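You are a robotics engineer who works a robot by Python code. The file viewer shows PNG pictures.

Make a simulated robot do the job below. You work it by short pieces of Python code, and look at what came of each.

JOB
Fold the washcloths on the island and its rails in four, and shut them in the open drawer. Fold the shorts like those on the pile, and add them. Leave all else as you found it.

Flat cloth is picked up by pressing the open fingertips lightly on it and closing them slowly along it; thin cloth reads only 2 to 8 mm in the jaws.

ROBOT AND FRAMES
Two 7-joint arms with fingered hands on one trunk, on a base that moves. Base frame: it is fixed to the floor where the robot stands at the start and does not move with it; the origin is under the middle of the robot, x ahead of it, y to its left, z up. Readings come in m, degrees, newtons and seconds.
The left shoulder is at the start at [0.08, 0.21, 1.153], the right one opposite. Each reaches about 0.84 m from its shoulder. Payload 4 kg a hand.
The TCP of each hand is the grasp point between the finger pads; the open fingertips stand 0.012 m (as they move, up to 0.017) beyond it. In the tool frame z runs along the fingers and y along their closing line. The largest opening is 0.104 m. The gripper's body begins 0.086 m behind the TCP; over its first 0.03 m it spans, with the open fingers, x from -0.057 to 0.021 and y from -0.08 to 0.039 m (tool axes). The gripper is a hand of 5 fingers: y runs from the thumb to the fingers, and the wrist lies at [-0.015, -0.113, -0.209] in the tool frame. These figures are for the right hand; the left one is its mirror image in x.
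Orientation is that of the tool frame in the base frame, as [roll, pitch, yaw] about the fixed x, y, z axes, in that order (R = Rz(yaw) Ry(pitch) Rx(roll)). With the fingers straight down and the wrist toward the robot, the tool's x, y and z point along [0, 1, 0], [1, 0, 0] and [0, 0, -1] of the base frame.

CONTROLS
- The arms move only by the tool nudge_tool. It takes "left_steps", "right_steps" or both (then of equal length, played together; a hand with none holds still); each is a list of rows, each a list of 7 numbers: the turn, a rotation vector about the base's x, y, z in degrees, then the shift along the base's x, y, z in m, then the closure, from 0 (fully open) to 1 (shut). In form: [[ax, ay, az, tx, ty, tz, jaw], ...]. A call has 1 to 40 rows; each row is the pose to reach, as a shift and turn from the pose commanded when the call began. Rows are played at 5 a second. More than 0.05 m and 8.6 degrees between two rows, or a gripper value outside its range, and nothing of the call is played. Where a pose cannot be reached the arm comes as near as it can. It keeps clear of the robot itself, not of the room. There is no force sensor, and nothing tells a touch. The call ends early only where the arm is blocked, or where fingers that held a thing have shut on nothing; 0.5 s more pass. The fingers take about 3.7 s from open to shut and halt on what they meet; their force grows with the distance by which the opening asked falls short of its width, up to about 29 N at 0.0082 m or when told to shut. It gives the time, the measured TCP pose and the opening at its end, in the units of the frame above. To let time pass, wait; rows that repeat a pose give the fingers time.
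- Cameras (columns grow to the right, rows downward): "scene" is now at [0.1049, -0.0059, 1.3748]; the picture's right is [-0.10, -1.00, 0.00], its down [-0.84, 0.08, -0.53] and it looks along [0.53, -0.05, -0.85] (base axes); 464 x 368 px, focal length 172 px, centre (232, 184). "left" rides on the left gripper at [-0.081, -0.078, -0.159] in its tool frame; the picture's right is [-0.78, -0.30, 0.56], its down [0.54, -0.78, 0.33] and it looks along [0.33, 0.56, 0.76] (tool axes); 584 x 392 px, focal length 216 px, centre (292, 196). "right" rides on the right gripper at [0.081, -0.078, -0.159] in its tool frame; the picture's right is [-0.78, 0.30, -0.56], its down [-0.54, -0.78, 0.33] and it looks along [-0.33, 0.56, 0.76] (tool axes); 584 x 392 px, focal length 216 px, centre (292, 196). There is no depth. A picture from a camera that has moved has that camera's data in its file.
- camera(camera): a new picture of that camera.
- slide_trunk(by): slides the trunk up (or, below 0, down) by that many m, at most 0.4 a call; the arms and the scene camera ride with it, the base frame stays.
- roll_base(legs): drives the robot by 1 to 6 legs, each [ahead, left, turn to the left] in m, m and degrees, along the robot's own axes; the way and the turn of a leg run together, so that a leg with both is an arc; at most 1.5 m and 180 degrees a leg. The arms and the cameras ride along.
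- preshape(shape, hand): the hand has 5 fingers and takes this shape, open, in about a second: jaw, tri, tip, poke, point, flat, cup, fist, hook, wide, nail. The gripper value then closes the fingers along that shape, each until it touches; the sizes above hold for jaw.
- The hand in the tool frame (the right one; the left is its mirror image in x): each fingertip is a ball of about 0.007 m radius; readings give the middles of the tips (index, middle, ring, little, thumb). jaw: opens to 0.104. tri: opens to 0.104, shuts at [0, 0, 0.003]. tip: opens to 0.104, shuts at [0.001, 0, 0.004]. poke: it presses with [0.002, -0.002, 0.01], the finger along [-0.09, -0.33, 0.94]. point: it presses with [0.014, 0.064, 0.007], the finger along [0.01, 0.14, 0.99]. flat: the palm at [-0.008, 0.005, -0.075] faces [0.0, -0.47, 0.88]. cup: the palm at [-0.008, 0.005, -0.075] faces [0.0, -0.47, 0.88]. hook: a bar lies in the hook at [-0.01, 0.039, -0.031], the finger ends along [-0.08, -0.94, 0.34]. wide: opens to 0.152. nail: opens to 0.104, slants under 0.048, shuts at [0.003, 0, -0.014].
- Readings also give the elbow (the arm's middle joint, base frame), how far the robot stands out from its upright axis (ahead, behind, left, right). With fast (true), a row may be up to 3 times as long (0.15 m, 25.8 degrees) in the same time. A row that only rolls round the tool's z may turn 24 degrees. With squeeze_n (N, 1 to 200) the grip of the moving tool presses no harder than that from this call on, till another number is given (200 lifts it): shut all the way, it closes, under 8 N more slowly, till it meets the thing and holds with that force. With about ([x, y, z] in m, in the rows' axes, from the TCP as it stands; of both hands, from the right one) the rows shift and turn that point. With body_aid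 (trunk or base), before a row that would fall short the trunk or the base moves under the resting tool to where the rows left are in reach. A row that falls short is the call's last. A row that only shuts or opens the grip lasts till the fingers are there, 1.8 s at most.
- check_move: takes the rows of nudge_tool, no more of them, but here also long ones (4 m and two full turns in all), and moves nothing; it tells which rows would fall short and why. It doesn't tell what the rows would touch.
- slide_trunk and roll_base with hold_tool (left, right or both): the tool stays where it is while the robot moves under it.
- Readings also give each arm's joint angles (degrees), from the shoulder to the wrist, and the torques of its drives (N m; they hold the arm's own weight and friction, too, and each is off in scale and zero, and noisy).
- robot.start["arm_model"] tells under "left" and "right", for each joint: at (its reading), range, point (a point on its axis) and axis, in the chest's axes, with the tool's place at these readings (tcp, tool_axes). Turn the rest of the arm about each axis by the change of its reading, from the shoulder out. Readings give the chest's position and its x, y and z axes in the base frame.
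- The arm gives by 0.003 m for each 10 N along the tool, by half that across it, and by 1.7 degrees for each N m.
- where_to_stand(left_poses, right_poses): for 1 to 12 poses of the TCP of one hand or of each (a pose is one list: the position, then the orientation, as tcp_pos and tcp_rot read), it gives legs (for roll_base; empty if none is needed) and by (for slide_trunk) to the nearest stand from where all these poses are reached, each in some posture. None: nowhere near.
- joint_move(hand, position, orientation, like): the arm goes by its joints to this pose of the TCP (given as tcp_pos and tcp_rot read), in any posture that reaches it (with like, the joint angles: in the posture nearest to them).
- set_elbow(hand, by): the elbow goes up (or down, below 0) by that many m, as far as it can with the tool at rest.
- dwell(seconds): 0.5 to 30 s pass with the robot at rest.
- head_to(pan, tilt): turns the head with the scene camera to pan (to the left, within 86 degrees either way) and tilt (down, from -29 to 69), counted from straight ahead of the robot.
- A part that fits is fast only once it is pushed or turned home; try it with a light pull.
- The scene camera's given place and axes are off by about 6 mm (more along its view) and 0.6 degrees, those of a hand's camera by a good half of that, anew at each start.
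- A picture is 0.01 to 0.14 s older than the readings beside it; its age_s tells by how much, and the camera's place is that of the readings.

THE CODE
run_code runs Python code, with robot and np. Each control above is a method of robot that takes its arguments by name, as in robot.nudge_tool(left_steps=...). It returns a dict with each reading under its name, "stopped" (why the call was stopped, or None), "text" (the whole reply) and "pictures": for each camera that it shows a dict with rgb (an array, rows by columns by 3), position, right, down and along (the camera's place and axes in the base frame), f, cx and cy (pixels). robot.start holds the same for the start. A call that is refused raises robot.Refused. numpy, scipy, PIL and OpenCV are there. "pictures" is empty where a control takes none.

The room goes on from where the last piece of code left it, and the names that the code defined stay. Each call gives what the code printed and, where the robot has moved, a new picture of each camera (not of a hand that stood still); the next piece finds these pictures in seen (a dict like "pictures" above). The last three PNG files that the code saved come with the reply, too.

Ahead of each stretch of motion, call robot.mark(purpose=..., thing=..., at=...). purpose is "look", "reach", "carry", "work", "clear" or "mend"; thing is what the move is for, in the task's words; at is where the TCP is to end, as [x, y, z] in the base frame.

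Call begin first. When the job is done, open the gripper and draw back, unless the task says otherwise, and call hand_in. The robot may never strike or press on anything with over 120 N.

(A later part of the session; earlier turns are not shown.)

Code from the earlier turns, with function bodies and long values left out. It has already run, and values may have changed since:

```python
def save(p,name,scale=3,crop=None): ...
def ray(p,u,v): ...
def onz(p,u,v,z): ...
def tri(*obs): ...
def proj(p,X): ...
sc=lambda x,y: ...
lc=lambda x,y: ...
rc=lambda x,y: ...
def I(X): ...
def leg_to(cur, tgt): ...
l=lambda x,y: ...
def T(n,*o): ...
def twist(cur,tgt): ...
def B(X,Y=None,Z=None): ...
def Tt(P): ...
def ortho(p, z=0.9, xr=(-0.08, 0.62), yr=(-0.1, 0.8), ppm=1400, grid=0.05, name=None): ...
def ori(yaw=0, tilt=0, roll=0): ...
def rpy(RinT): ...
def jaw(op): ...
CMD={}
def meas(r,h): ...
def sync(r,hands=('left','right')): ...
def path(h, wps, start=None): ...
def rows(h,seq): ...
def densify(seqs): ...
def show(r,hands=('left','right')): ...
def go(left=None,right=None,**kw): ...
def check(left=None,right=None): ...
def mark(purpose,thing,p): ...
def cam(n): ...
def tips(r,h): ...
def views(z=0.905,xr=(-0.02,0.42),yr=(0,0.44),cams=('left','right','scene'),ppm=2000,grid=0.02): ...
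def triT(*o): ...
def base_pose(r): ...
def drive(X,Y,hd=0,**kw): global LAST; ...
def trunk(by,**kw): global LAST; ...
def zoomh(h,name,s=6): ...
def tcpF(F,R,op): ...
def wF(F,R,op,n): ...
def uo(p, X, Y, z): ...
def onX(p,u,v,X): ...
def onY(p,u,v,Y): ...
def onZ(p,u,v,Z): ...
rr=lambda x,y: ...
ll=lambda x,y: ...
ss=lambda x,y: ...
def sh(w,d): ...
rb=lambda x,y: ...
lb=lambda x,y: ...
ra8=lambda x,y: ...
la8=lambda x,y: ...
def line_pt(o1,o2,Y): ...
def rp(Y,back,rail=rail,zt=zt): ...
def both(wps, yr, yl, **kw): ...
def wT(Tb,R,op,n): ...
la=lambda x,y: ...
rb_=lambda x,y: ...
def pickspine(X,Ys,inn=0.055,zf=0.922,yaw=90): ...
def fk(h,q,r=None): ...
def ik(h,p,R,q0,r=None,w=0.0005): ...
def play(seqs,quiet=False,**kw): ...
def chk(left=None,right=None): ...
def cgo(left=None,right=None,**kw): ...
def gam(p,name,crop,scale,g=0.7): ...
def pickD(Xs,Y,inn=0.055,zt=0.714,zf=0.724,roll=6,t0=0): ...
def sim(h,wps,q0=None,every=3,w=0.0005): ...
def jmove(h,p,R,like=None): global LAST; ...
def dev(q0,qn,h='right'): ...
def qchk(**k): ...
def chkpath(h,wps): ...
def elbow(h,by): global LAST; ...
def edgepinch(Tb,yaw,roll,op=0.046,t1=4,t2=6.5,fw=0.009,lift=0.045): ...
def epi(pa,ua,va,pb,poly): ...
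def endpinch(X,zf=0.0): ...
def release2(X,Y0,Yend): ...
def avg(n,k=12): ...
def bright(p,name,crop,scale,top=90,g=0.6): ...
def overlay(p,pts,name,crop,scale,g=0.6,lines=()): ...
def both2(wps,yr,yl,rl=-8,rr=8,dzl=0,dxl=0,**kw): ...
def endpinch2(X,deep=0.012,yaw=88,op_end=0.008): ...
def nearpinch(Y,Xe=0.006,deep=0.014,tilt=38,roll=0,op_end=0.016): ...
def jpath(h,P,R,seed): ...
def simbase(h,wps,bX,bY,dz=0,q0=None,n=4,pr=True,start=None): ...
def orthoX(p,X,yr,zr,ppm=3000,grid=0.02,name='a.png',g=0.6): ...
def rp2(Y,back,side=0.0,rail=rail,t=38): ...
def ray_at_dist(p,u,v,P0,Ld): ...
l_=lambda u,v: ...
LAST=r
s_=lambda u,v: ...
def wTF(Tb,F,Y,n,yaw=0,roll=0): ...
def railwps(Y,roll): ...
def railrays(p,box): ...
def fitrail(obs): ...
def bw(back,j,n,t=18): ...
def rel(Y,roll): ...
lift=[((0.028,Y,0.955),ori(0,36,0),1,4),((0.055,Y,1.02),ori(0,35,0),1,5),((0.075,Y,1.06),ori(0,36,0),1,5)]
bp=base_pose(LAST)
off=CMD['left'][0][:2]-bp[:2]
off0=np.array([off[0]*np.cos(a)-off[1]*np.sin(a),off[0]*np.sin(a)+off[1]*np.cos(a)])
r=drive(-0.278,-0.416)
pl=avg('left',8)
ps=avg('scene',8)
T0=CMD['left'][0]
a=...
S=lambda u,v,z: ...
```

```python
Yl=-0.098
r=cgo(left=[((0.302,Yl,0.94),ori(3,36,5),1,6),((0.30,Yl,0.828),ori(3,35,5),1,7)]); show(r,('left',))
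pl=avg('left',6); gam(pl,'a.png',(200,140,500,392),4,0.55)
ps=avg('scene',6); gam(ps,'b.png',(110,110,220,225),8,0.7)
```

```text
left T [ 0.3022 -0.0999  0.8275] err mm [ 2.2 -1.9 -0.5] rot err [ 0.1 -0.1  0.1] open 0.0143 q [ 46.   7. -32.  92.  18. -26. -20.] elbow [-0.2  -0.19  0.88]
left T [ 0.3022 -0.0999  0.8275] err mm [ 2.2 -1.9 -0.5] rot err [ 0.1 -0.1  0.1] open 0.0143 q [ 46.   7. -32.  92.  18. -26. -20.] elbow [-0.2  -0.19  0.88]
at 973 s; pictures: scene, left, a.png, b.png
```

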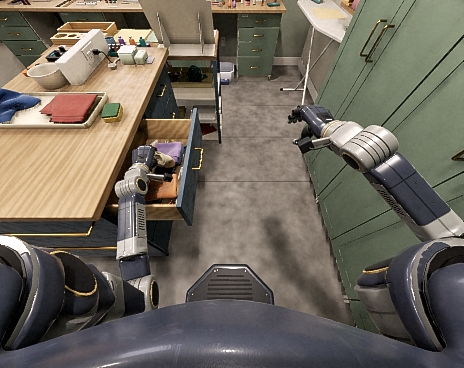

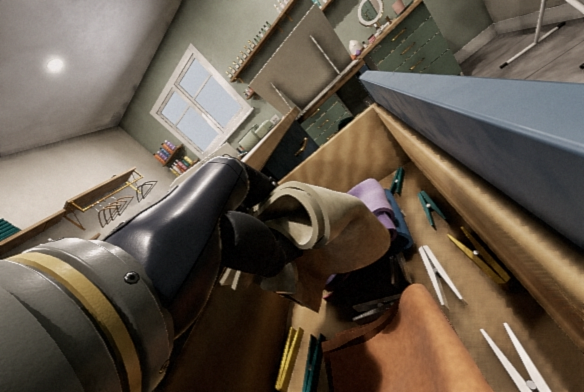

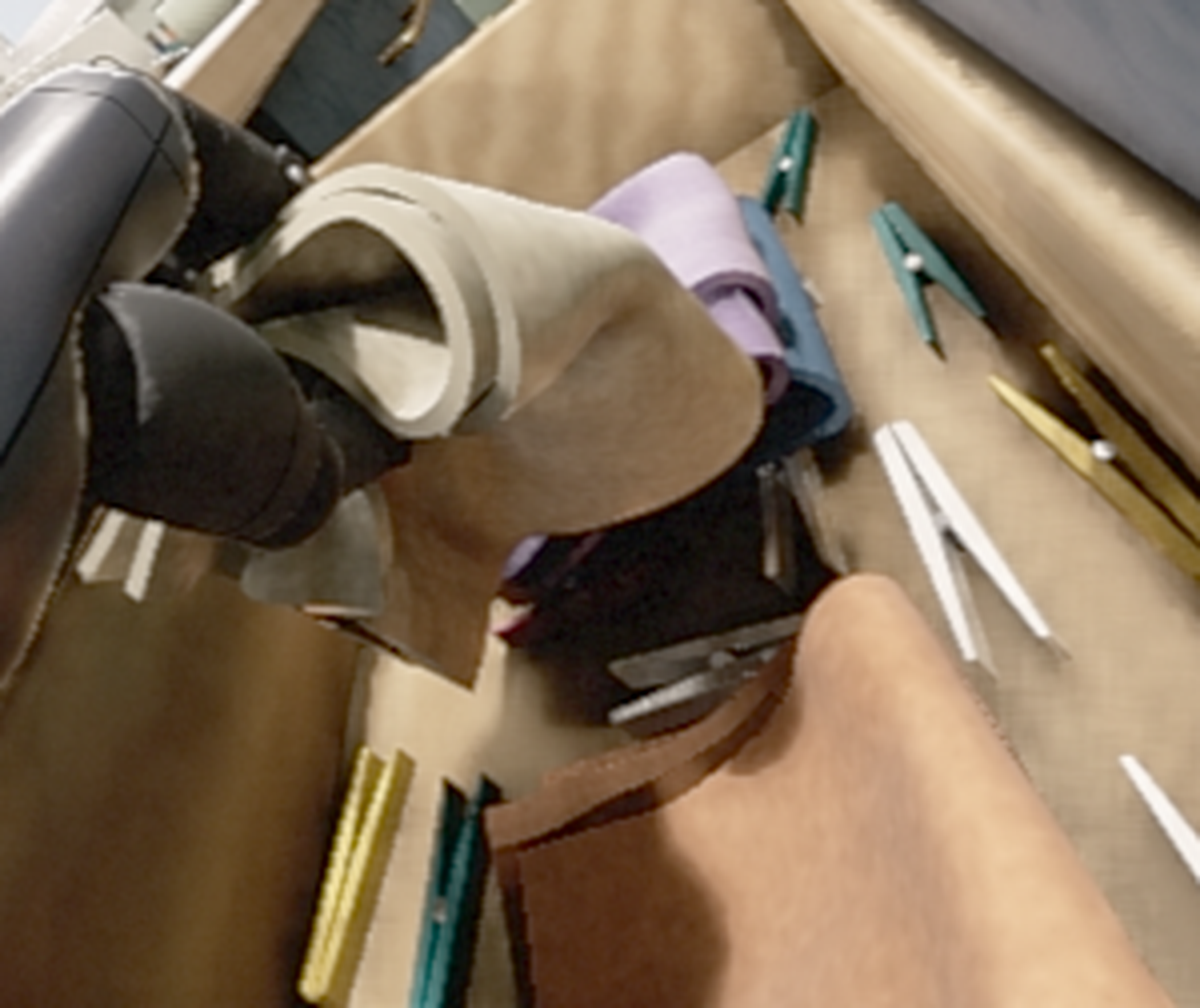

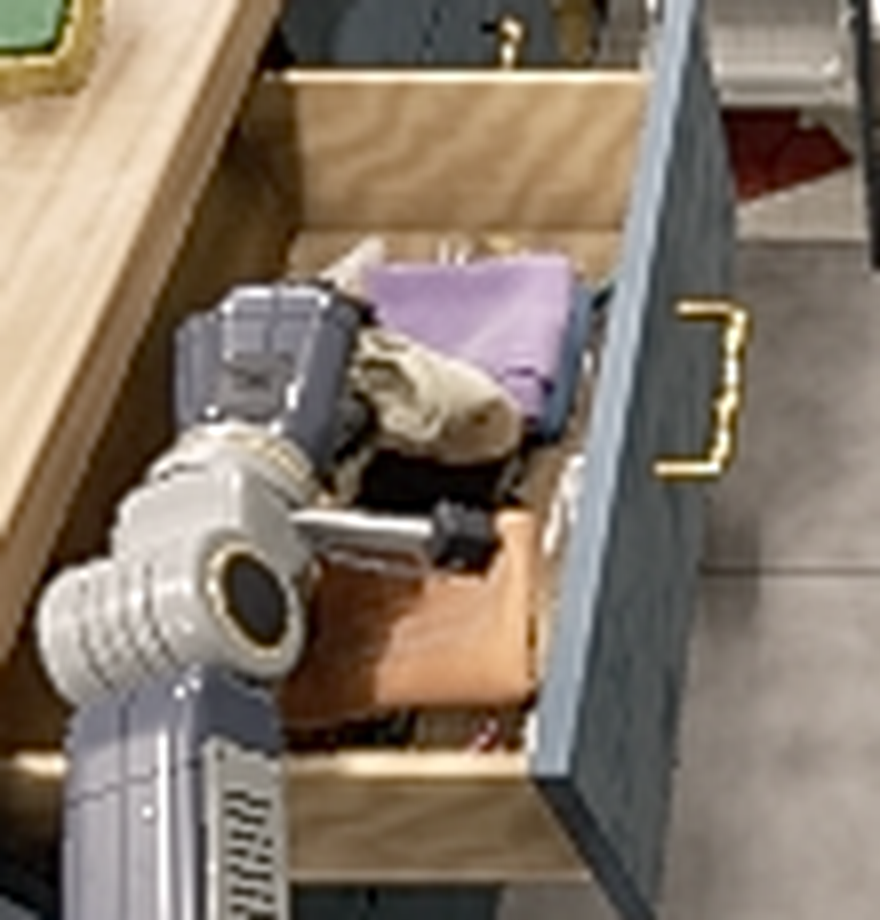

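```python
Yl=-0.100
r=cgo(left=[((0.289,Yl,0.806),ori(3,32,5),1,3),((0.272,Yl,0.782),ori(3,26,5),1,3),((0.246,Yl,0.760),ori(3,18,5),1,3),((0.221,Yl,0.743),ori(3,11,5),1,3)]); show(r,('left',)); print(tips(r,'left').round(3))
pl=avg('left',6); gam(pl,'a.png',(200,100,500,392),4,0.5)
ps=avg('scene',6); gam(ps,'b.png',(110,110,220,225),8,0.7)
```

```text
left T [ 0.2224 -0.1021  0.7424] err mm [ 1.4 -2.1 -0.6] rot err [-0.   0.3  0.2] open 0.0135 q [ 47.   3. -29.  94.  10. -49. -18.] elbow [-0.21 -0.2   0.88]
left T [ 0.2224 -0.1021  0.7424] err mm [ 1.4 -2.1 -0.6] rot err [-0.   0.3  0.2] open 0.0135 q [ 47.   3. -29.  94.  10. -49. -18.] elbow [-0.21 -0.2   0.88]
[[ 0.238 -0.107  0.742]
 [ 0.236 -0.091  0.743]
 [ 0.231 -0.074  0.746]
 [ 0.228 -0.061  0.76 ]
 [ 0.214 -0.103  0.738]]
at 976 s; pictures: scene, left, a.png, b.png
```

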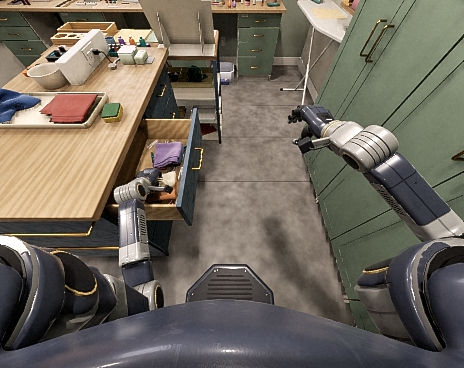

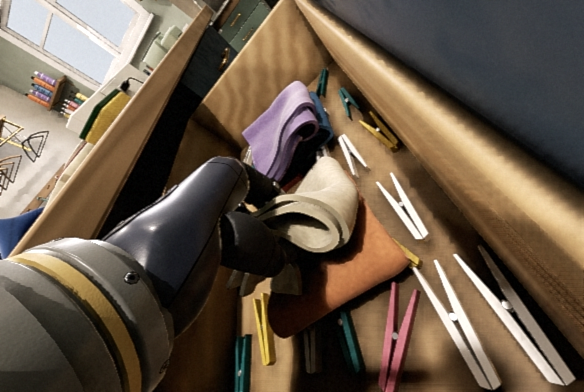

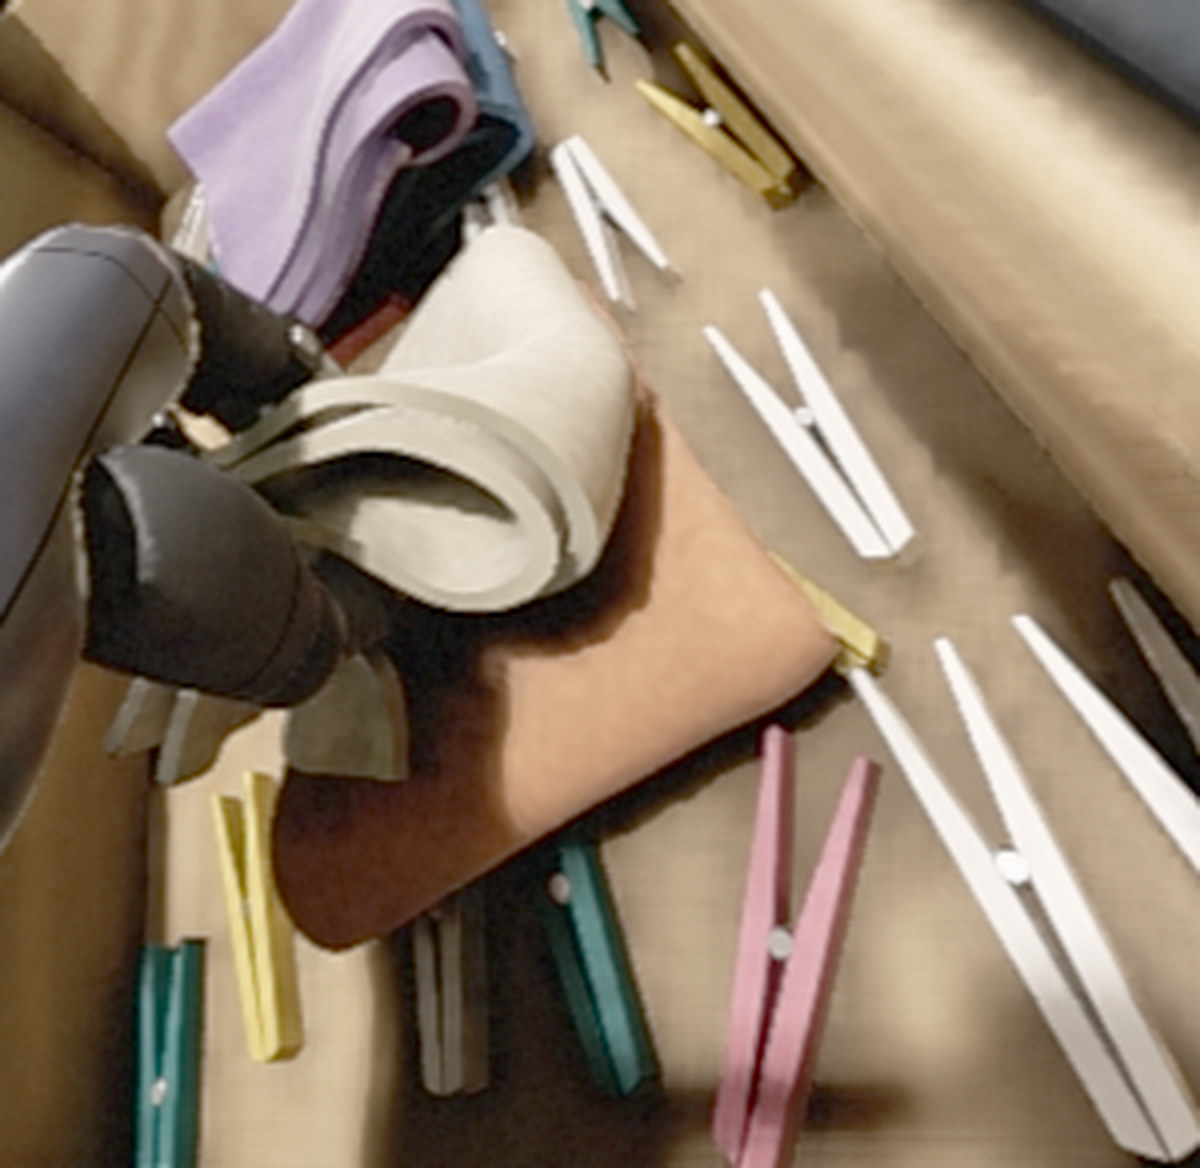

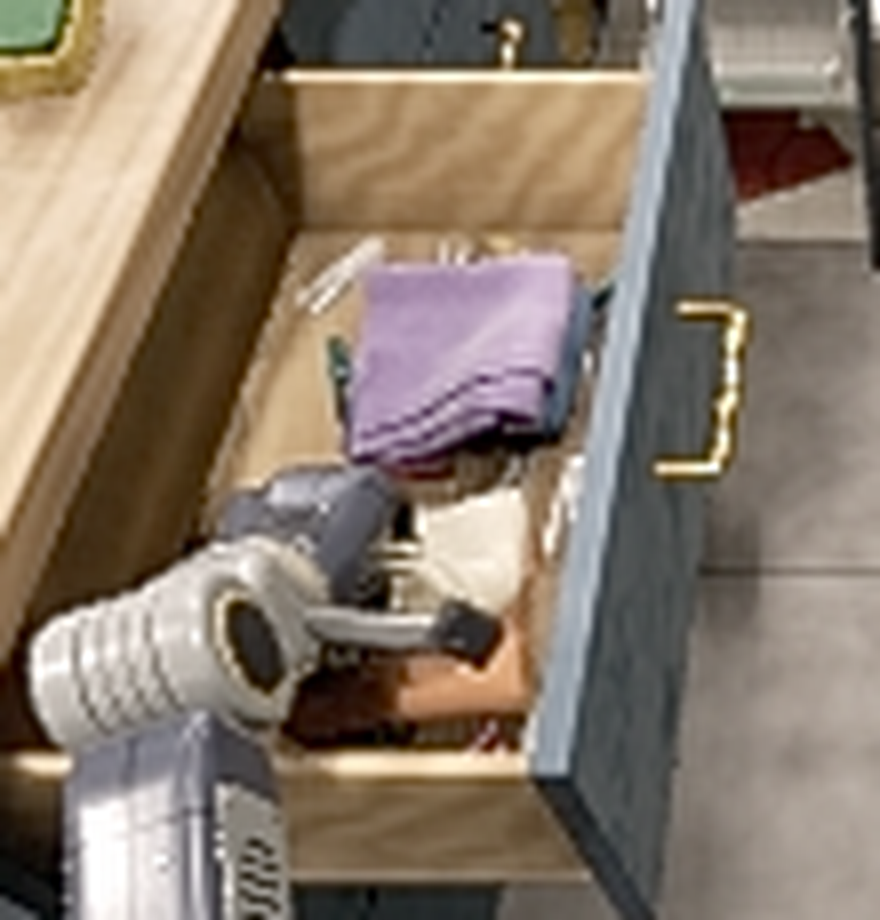

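```python
r=cgo(left=[((0.215,Yl,0.737),ori(3,10,5),1,2)])
mark('clear','beige washcloth',(0.25,Yl,0.93))
w=[wT((0.199,Yl-0.002,0.732),ori(3,10,5),0.03,3),wT((0.180,Yl-0.003,0.733),ori(3,9,5),0.053,4),wT((0.164,Yl-0.004,0.739),ori(3,8,5),0.074,4),((0.213,Yl,0.80),ori(3,10,5),jaw(0.074),3),((0.24,Yl-0.005,0.93),ori(3,15,5),jaw(0.05),6)]
r=cgo(left=w); show(r,('left',))
pl=avg('left',6); gam(pl,'a.png',(260,170,520,392),4,0.55)
ps=avg('scene',6); gam(ps,'b.png',(110,110,220,225),8,0.8)
ortho(pl,0.725,(0.12,0.42),(-0.24,0.04),3000,0.02,'c.png')
```

```text
left T [ 0.2171 -0.1022  0.7367] err mm [ 2.1 -2.2 -0.3] rot err [ 0.1  0.  -0.1] open 0.0132 q [ 47.   2. -29.  94.  10. -49. -19.] elbow [-0.22 -0.2   0.88]
left T [ 0.2421 -0.1074  0.9296] err mm [ 2.1 -2.4 -0.4] rot err [ 0.2  0.1 -0.1] open 0.0508 q [ 44.  23. -32. 112.  12. -79.  -3.] elbow [-0.14 -0.13  0.89]
left T [ 0.2421 -0.1074  0.9296] err mm [ 2.1 -2.4 -0.4] rot err [ 0.2  0.1 -0.1] open 0.0508 q [ 44.  23. -32. 112.  12. -79.  -3.] elbow [-0.14 -0.13  0.89]
at 981 s; pictures: scene, left, a.png, b.png, c.png
```

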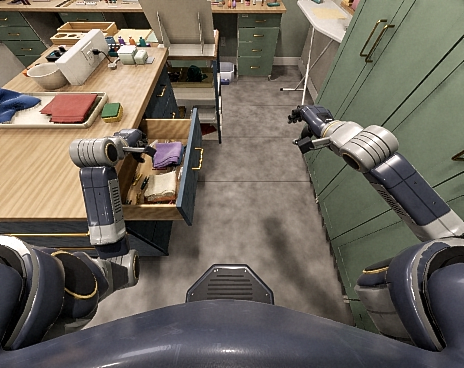

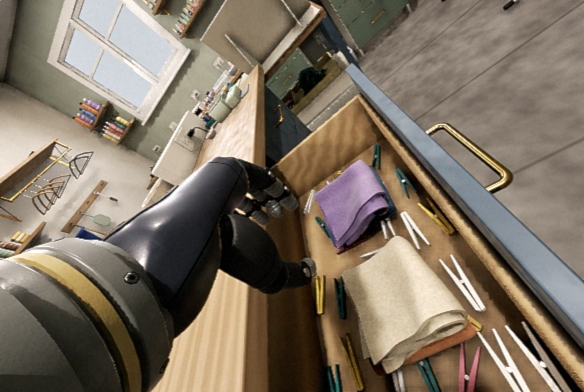

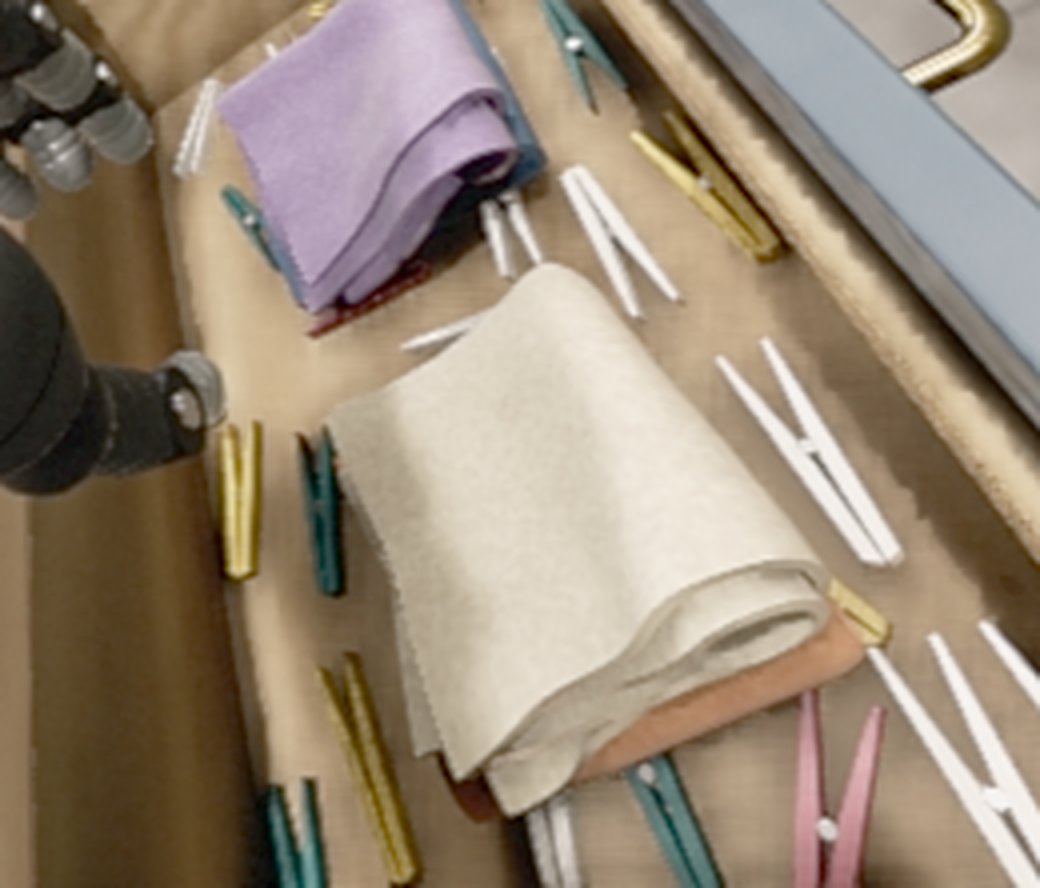

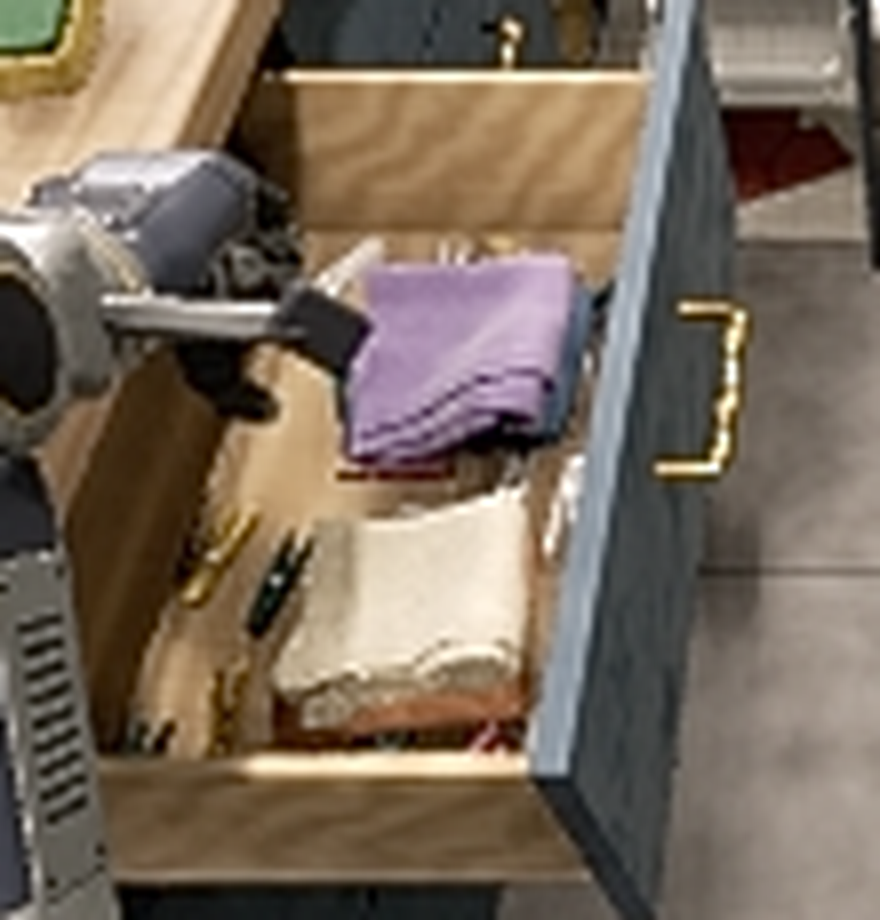

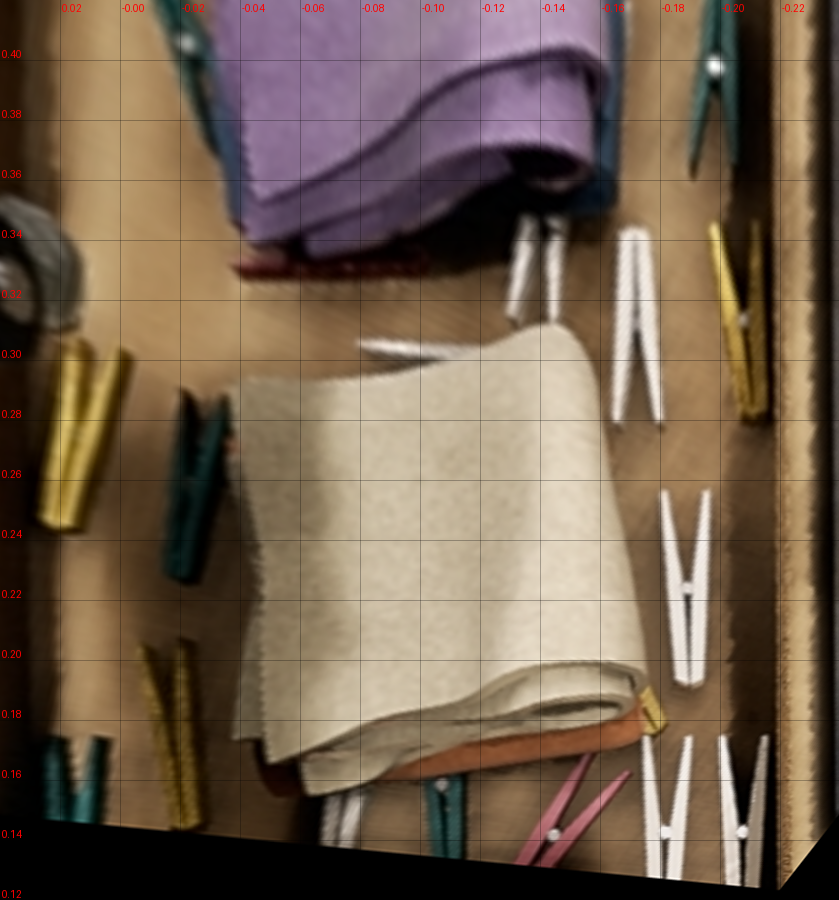

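```python
ps=avg('scene',16); pr=avg('right',12)
gam(ps,'a.png',(0,0,260,150),5,0.7); gam(pr,'b.png',(0,0,320,260),4,0.6)
p0=robot.start['pictures']['scene']; gam(p0,'c.png',(0,0,464,368),2.6,0.7)
```

```text
at 981 s; pictures: a.png, b.png, c.png
```

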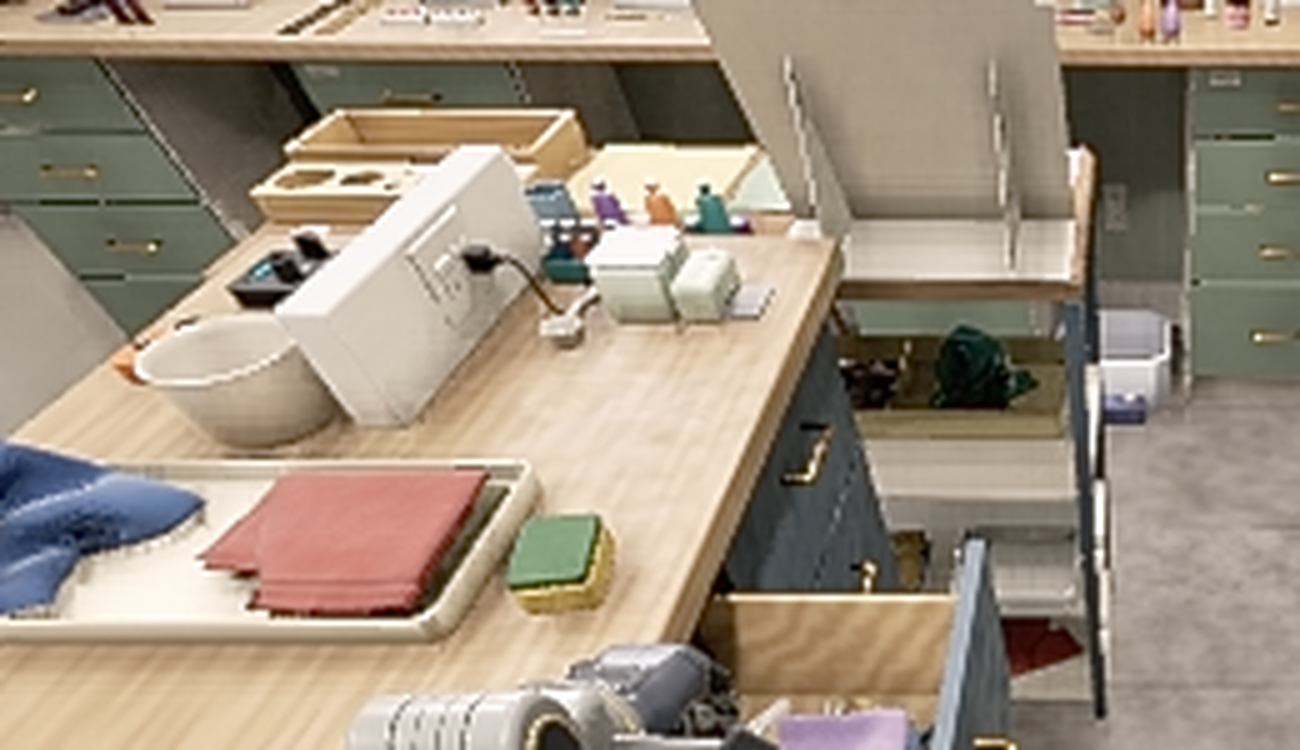

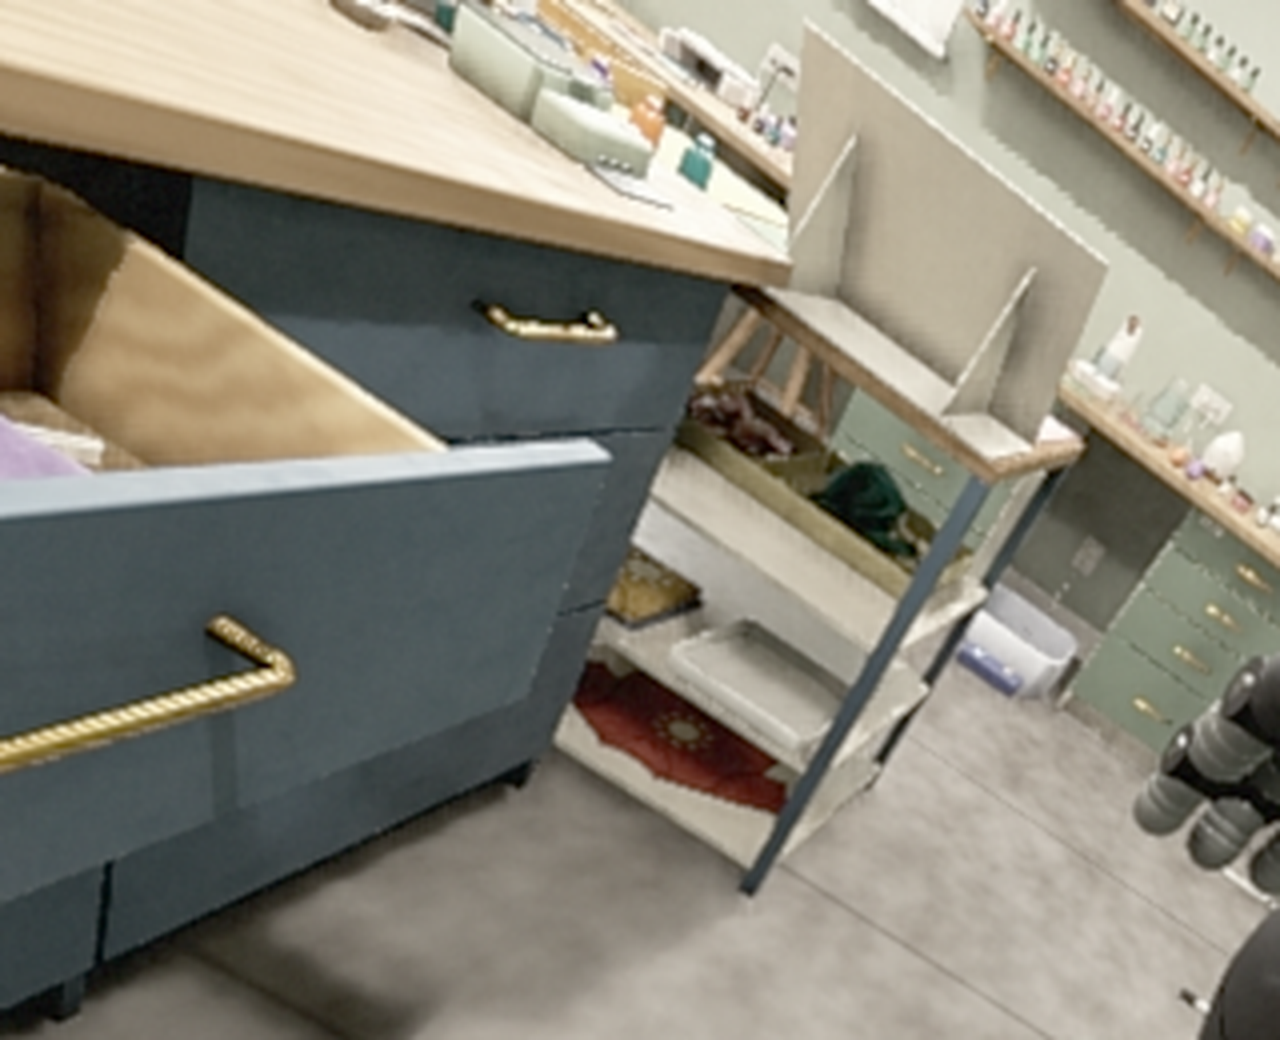

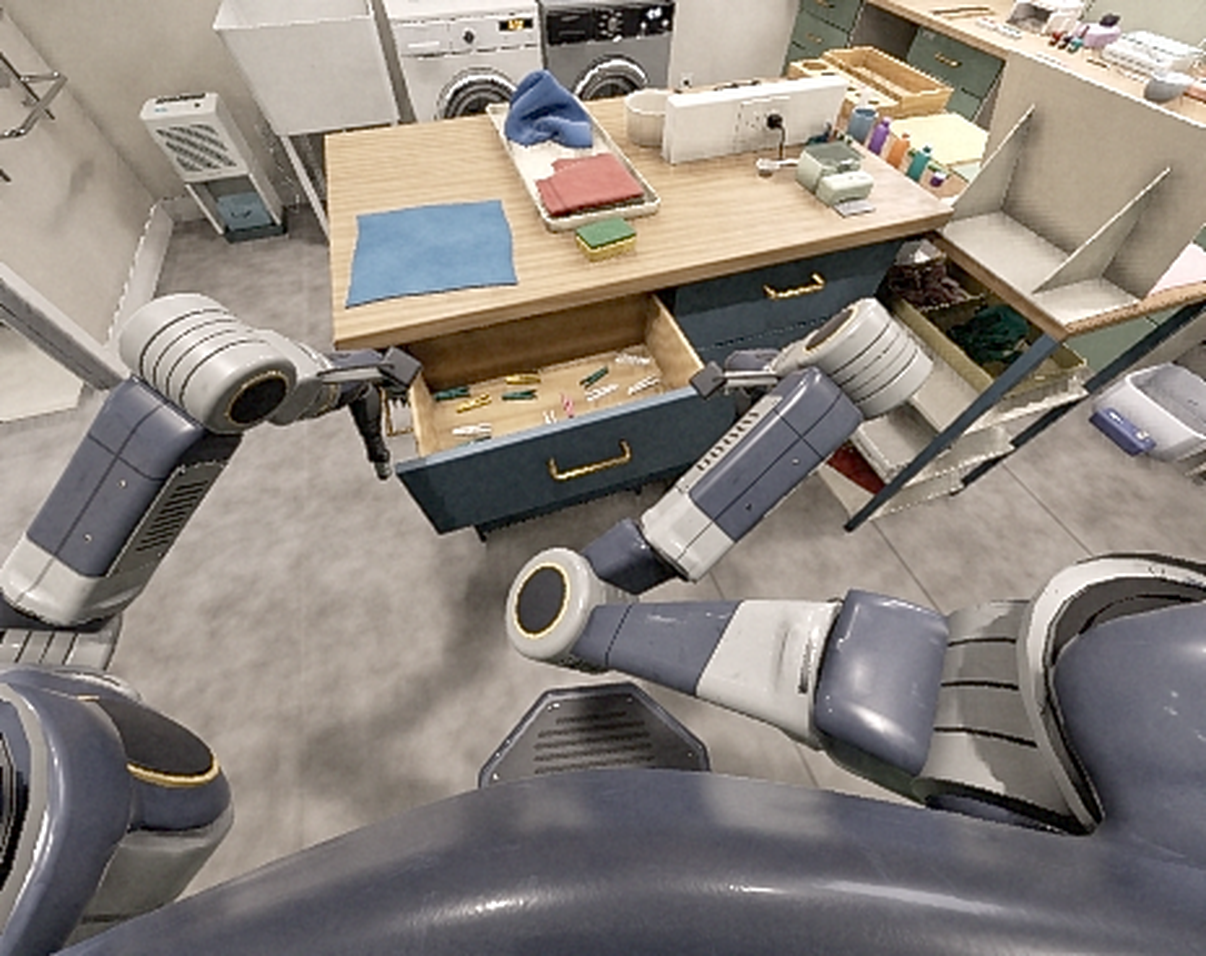

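```python
pl=avg('left',8)
gam(ps,'a.png',(140,70,220,190),9,0.6); gam(pr,'b.png',(0,60,180,220),7,0.6); gam(pl,'c.png',(255,70,535,220),4.5,0.6)
```

```text
at 981 s; pictures: a.png, b.png, c.png
```

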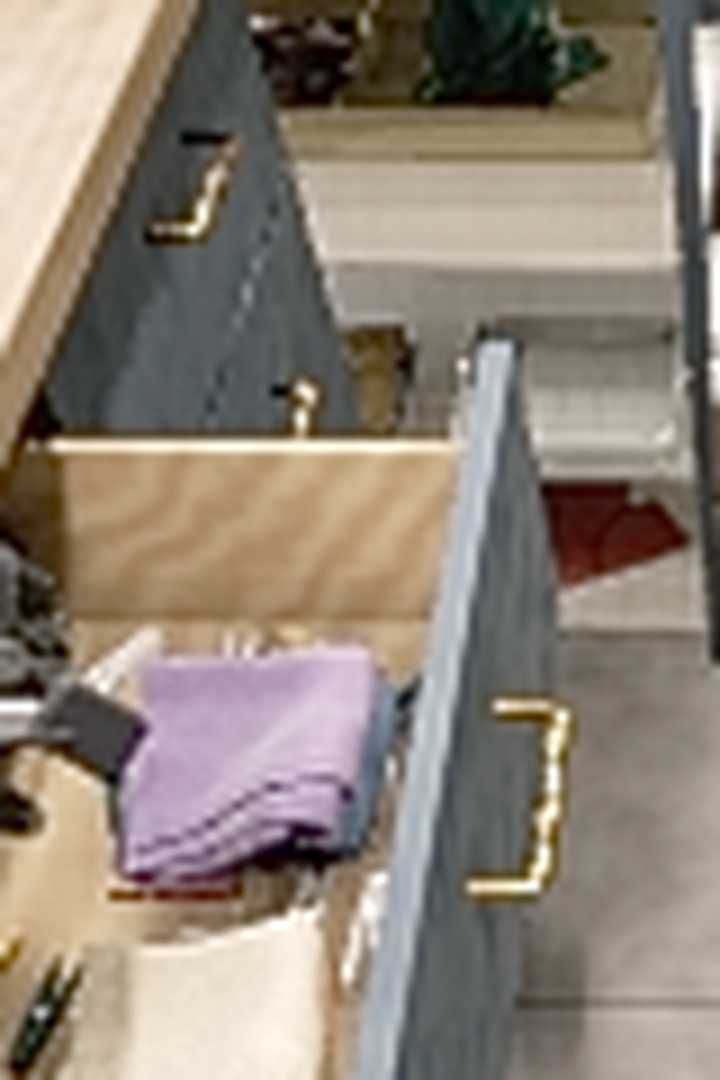

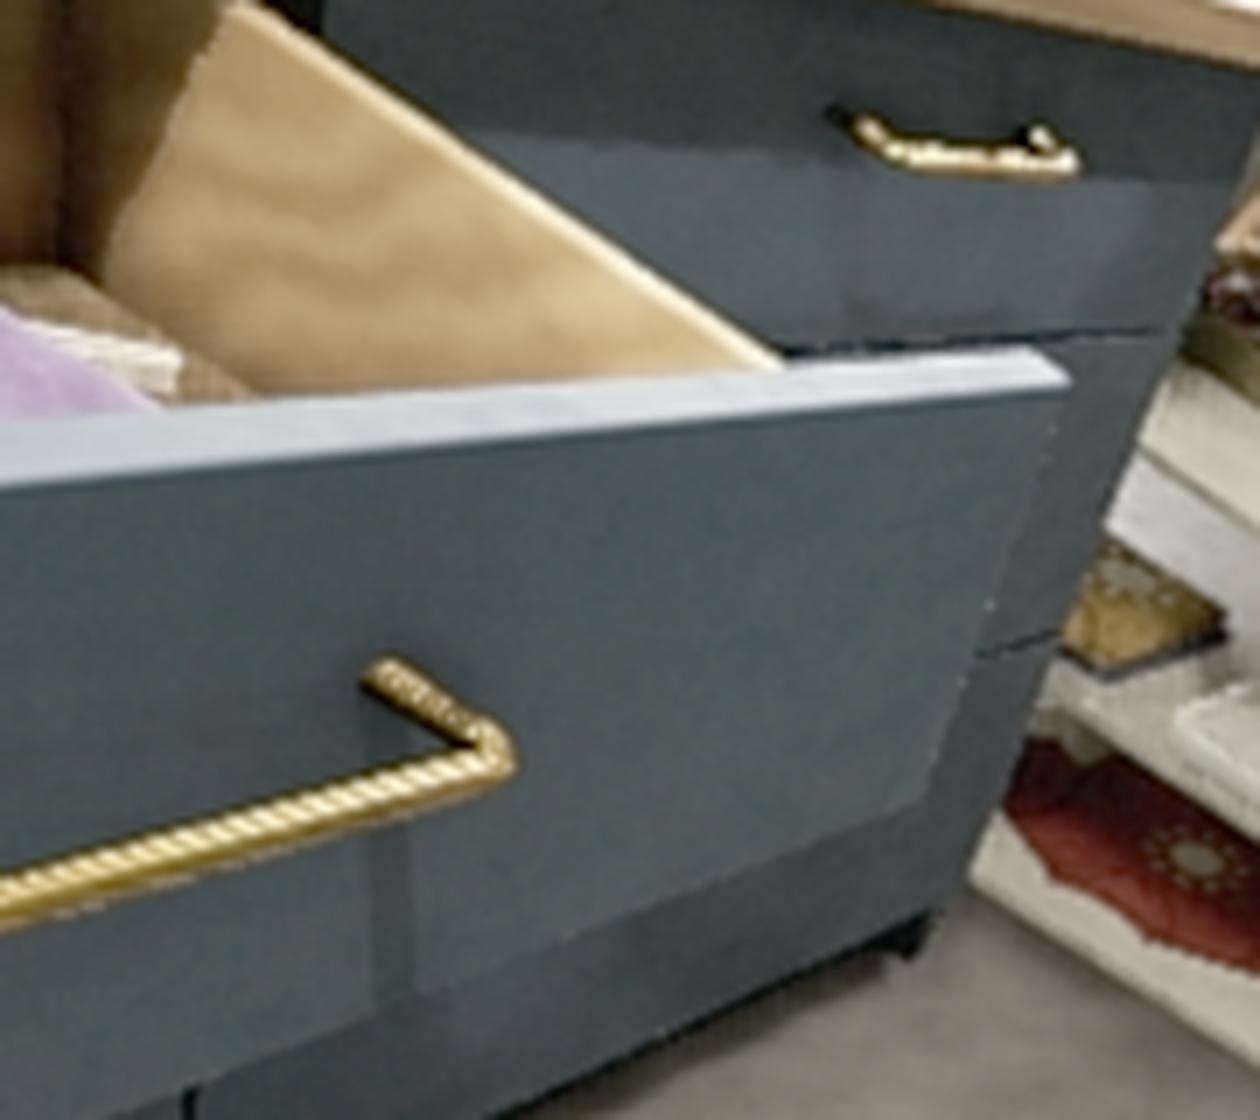

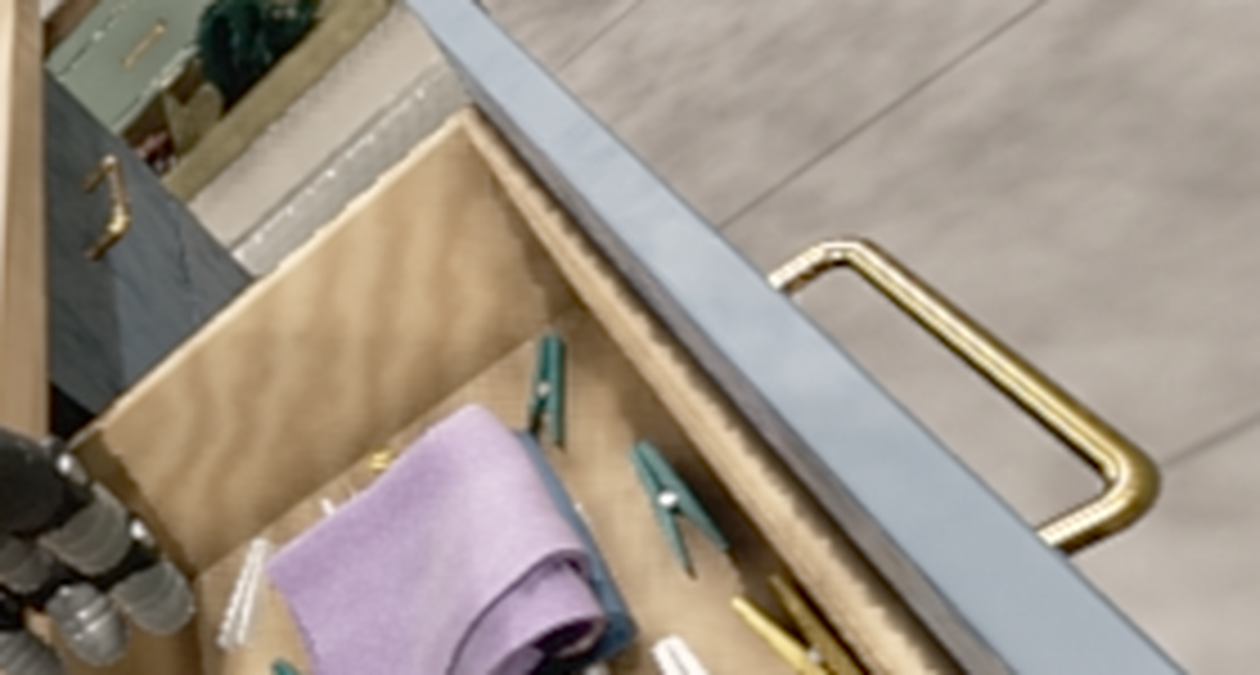

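```python
S=lambda u,v:(ps,140+u/9,70+v/9); Rr=lambda u,v:(pr,u/7,60+v/7); L=lambda u,v:(pl,255+u/4.5,70+v/4.5)
print('open root far',triT(S(495,708),Rr(378,675)))
print('open corner far',triT(S(563,712),Rr(497,758),L(848,250)))
print('shut root near',triT(S(148,236),Rr(842,118),L(90,255)))
print('shut corner near',triT(S(197,233),Rr(900,155),L(123,220)))
print('shut corner far',triT(S(229,145),Rr(1070,165),L(110,162)))
print('panel top far outer',triT(S(515,343),Rr(1072,382)))
print(base_pose(LAST))
Rp=ori(60,58,0)
wr=[((0.23,-0.45,0.92),ori(35,45,0),jaw(0.02),9),((0.225,-0.30,0.80),Rp,jaw(0.004),9),((0.225,-0.26,0.80),Rp,jaw(0.004),3),((0.225,0.0,0.80),ori(66,58,0),jaw(0.004),19)]
q=sim('right',wr,every=4); print(chkpath('right',wr))
```

```text
open root far (array([ 0.39 , -0.245,  0.796]), [0.0002, 0.0002])
open corner far (array([ 0.387, -0.28 ,  0.796]), [0.001, 0.0005, 0.0006])
shut root near (array([0.813, 0.03 , 0.798]), [0.0013, 0.0018, 0.0026])
shut corner near (array([ 0.803, -0.008,  0.805]), [0.0027, 0.0016, 0.0042])
shut corner far (array([ 0.917, -0.004,  0.804]), [0.0016, 0.0045, 0.0031])
panel top far outer (array([ 0.595, -0.247,  0.867]), [0.0001, 0.0001])
[-0.2835 -0.4114 -0.6   ]
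[ 0.23 -0.56  1.  ] [ 73.  54. -90. 120.  27. -38.  33.] 0.0 elb [-0.16 -0.86  1.  ] wr [ 0.04 -0.66  1.1 ]
[ 0.23 -0.47  0.93] [  69.   38. -101.  111.   11.  -22.   27.] 0.0 elb [-0.16 -0.81  0.94] wr [ 0.05 -0.6   1.01]
[ 0.23 -0.4   0.87] [  60.   33. -104.   94.    8.    0.   24.] 0.0 elb [-0.14 -0.78  0.93] wr [ 0.07 -0.57  0.92]
[ 0.23 -0.33  0.81] [ 39.  31. -95.  70.   8.  23.  24.] 0.0 elb [-0.1  -0.74  0.92] wr [ 0.1  -0.53  0.84]
[ 0.22 -0.27  0.8 ] [ 19.  33. -85.  58.  12.  32.  22.] 0.0 elb [-0.06 -0.7   0.92] wr [ 0.12 -0.49  0.81]
[ 0.22 -0.21  0.8 ] [  2.  34. -74.  50.  18.  31.  17.] 0.0 elb [-0.04 -0.65  0.92] wr [ 0.12 -0.43  0.81]
[ 0.22 -0.14  0.8 ] [-18.  40. -64.  35.  25.  34.  14.] 0.0 elb [-0.02 -0.59  0.94] wr [ 0.13 -0.36  0.81]
[ 0.22 -0.07  0.8 ] [-43.  52. -58.   4.  31.  44.  20.] 0.0 elb [-0.03 -0.49  0.98] wr [ 0.13 -0.29  0.81]
[ 0.22 -0.02  0.8 ] [-49.  57. -52.   2.  31.  31.  15.] 0.199 elb [-0.04 -0.45  1.  ] wr [ 0.12 -0.24  0.85]
[0.22 0.   0.8 ] [-51.  58. -44.   2.  25.  26.  14.] 0.307 elb [-0.04 -0.44  1.01] wr [ 0.11 -0.22  0.87]
(False, 'right hand would fall short: row 17, 18, 19, 20, 21 (row 17: joint 4 at its end (1 is at the shoulder); short by 0.011 m and 0.0 degrees; th')
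at 981 s; pictures: scene
```

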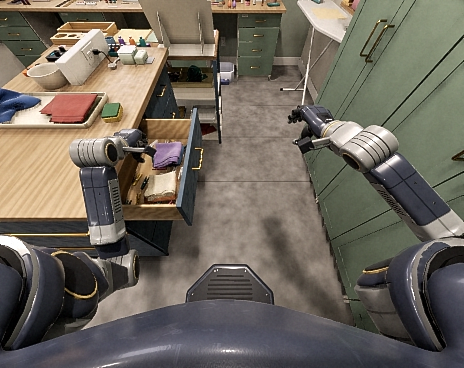

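```python
wl=[((0.25,-0.09,1.03),ori(0,25,0),jaw(0.05),5)]
mark('clear','beige washcloth',wl[-1][0])
r=cgo(left=wl)
mark('reach','drawer',(0.225,-0.27,0.80))
r=drive(-0.29,-0.20); show(r)
Rp=ori(58,52,0)
wr=[((0.23,-0.36,0.92),ori(35,42,0),jaw(0.02),7),((0.225,-0.30,0.805),Rp,jaw(0.004),7),((0.225,-0.272,0.80),Rp,jaw(0.004),2)]
push=[((0.225,-0.255,0.80),Rp,jaw(0.004),3),((0.225,-0.01,0.80),ori(62,54,0),jaw(0.004),20)]
q=sim('right',wr+push,every=4); print(chkpath('right',wr+push))
ps=avg('scene',8); gam(ps,'a.png',(160,80,320,240),6,0.7)
```

```text
left T [ 0.2519 -0.0917  1.0301] err mm [ 1.9 -1.7  0.1] rot err [ 0.   0.1 -0.1] open 0.0505 q [ 48.  35. -25. 114.  30. -82.  -4.] elbow [-0.1  -0.09  0.92]
base [-0.295 -0.206  0.3  ] None
left T [0.2407 0.1273 1.0293] err mm [0. 0. 0.] rot err [0. 0. 0.] open 0.0505 q [ 48.  35. -25. 114.  30. -82.  -4.] elbow [-0.12  0.13  0.92]
right T [ 0.2342 -0.3957  1.0315] err mm [0. 0. 0.] rot err [0. 0. 0.] open 0.05 q [ 71.  63. -80. 122.  35. -54.  41.] elbow [-0.14 -0.67  1.04]
[ 0.23 -0.38  0.98] [ 81.  60. -96. 116.  39. -25.  24.] 0.0 elb [-0.19 -0.67  1.03] wr [ 0.04 -0.49  1.08]
[ 0.23 -0.35  0.9 ] [  77.   65. -116.  101.   38.    9.   20.] 0.0 elb [-0.16 -0.69  1.06] wr [ 0.06 -0.51  0.98]
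[ 0.23 -0.32  0.83] [  63.   62. -125.   79.   32.   36.   26.] 0.0 elb [-0.1  -0.66  1.05] wr [ 0.09 -0.51  0.88]
[ 0.22 -0.27  0.8 ] [  53.   57. -124.   69.   30.   44.   26.] 0.0 elb [-0.07 -0.63  1.02] wr [ 0.11 -0.48  0.84]
[ 0.22 -0.25  0.8 ] [  51.   55. -122.   69.   31.   41.   24.] 0.0 elb [-0.07 -0.62  1.01] wr [ 0.11 -0.45  0.84]
[ 0.22 -0.2   0.8 ] [  45.   52. -117.   69.   32.   36.   21.] 0.0 elb [-0.05 -0.6   1.  ] wr [ 0.12 -0.41  0.84]
[ 0.22 -0.13  0.8 ] [  35.   47. -110.   66.   33.   31.   17.] 0.0 elb [-0.04 -0.56  0.98] wr [ 0.12 -0.34  0.84]
[ 0.22 -0.07  0.8 ] [  22.   43. -100.   61.   35.   28.   13.] 0.0 elb [-0.03 -0.51  0.96] wr [ 0.12 -0.28  0.83]
[ 0.22 -0.02  0.8 ] [ 11.  43. -93.  55.  38.  28.  10.] 0.0 elb [-0.02 -0.47  0.96] wr [ 0.13 -0.24  0.83]
[ 0.22 -0.01  0.8 ] [  8.  43. -92.  53.  38.  29.  11.] 0.0 elb [-0.01 -0.46  0.96] wr [ 0.13 -0.23  0.83]
(True, 'every row is in reach\nright fingertips at the last pose, as now bent (base frame): [[0.749, 0.133, 0.823], [0.745, 0.116, 0.823], [0.738, 0.')
at 985 s; pictures: scene, right, left, a.png
```

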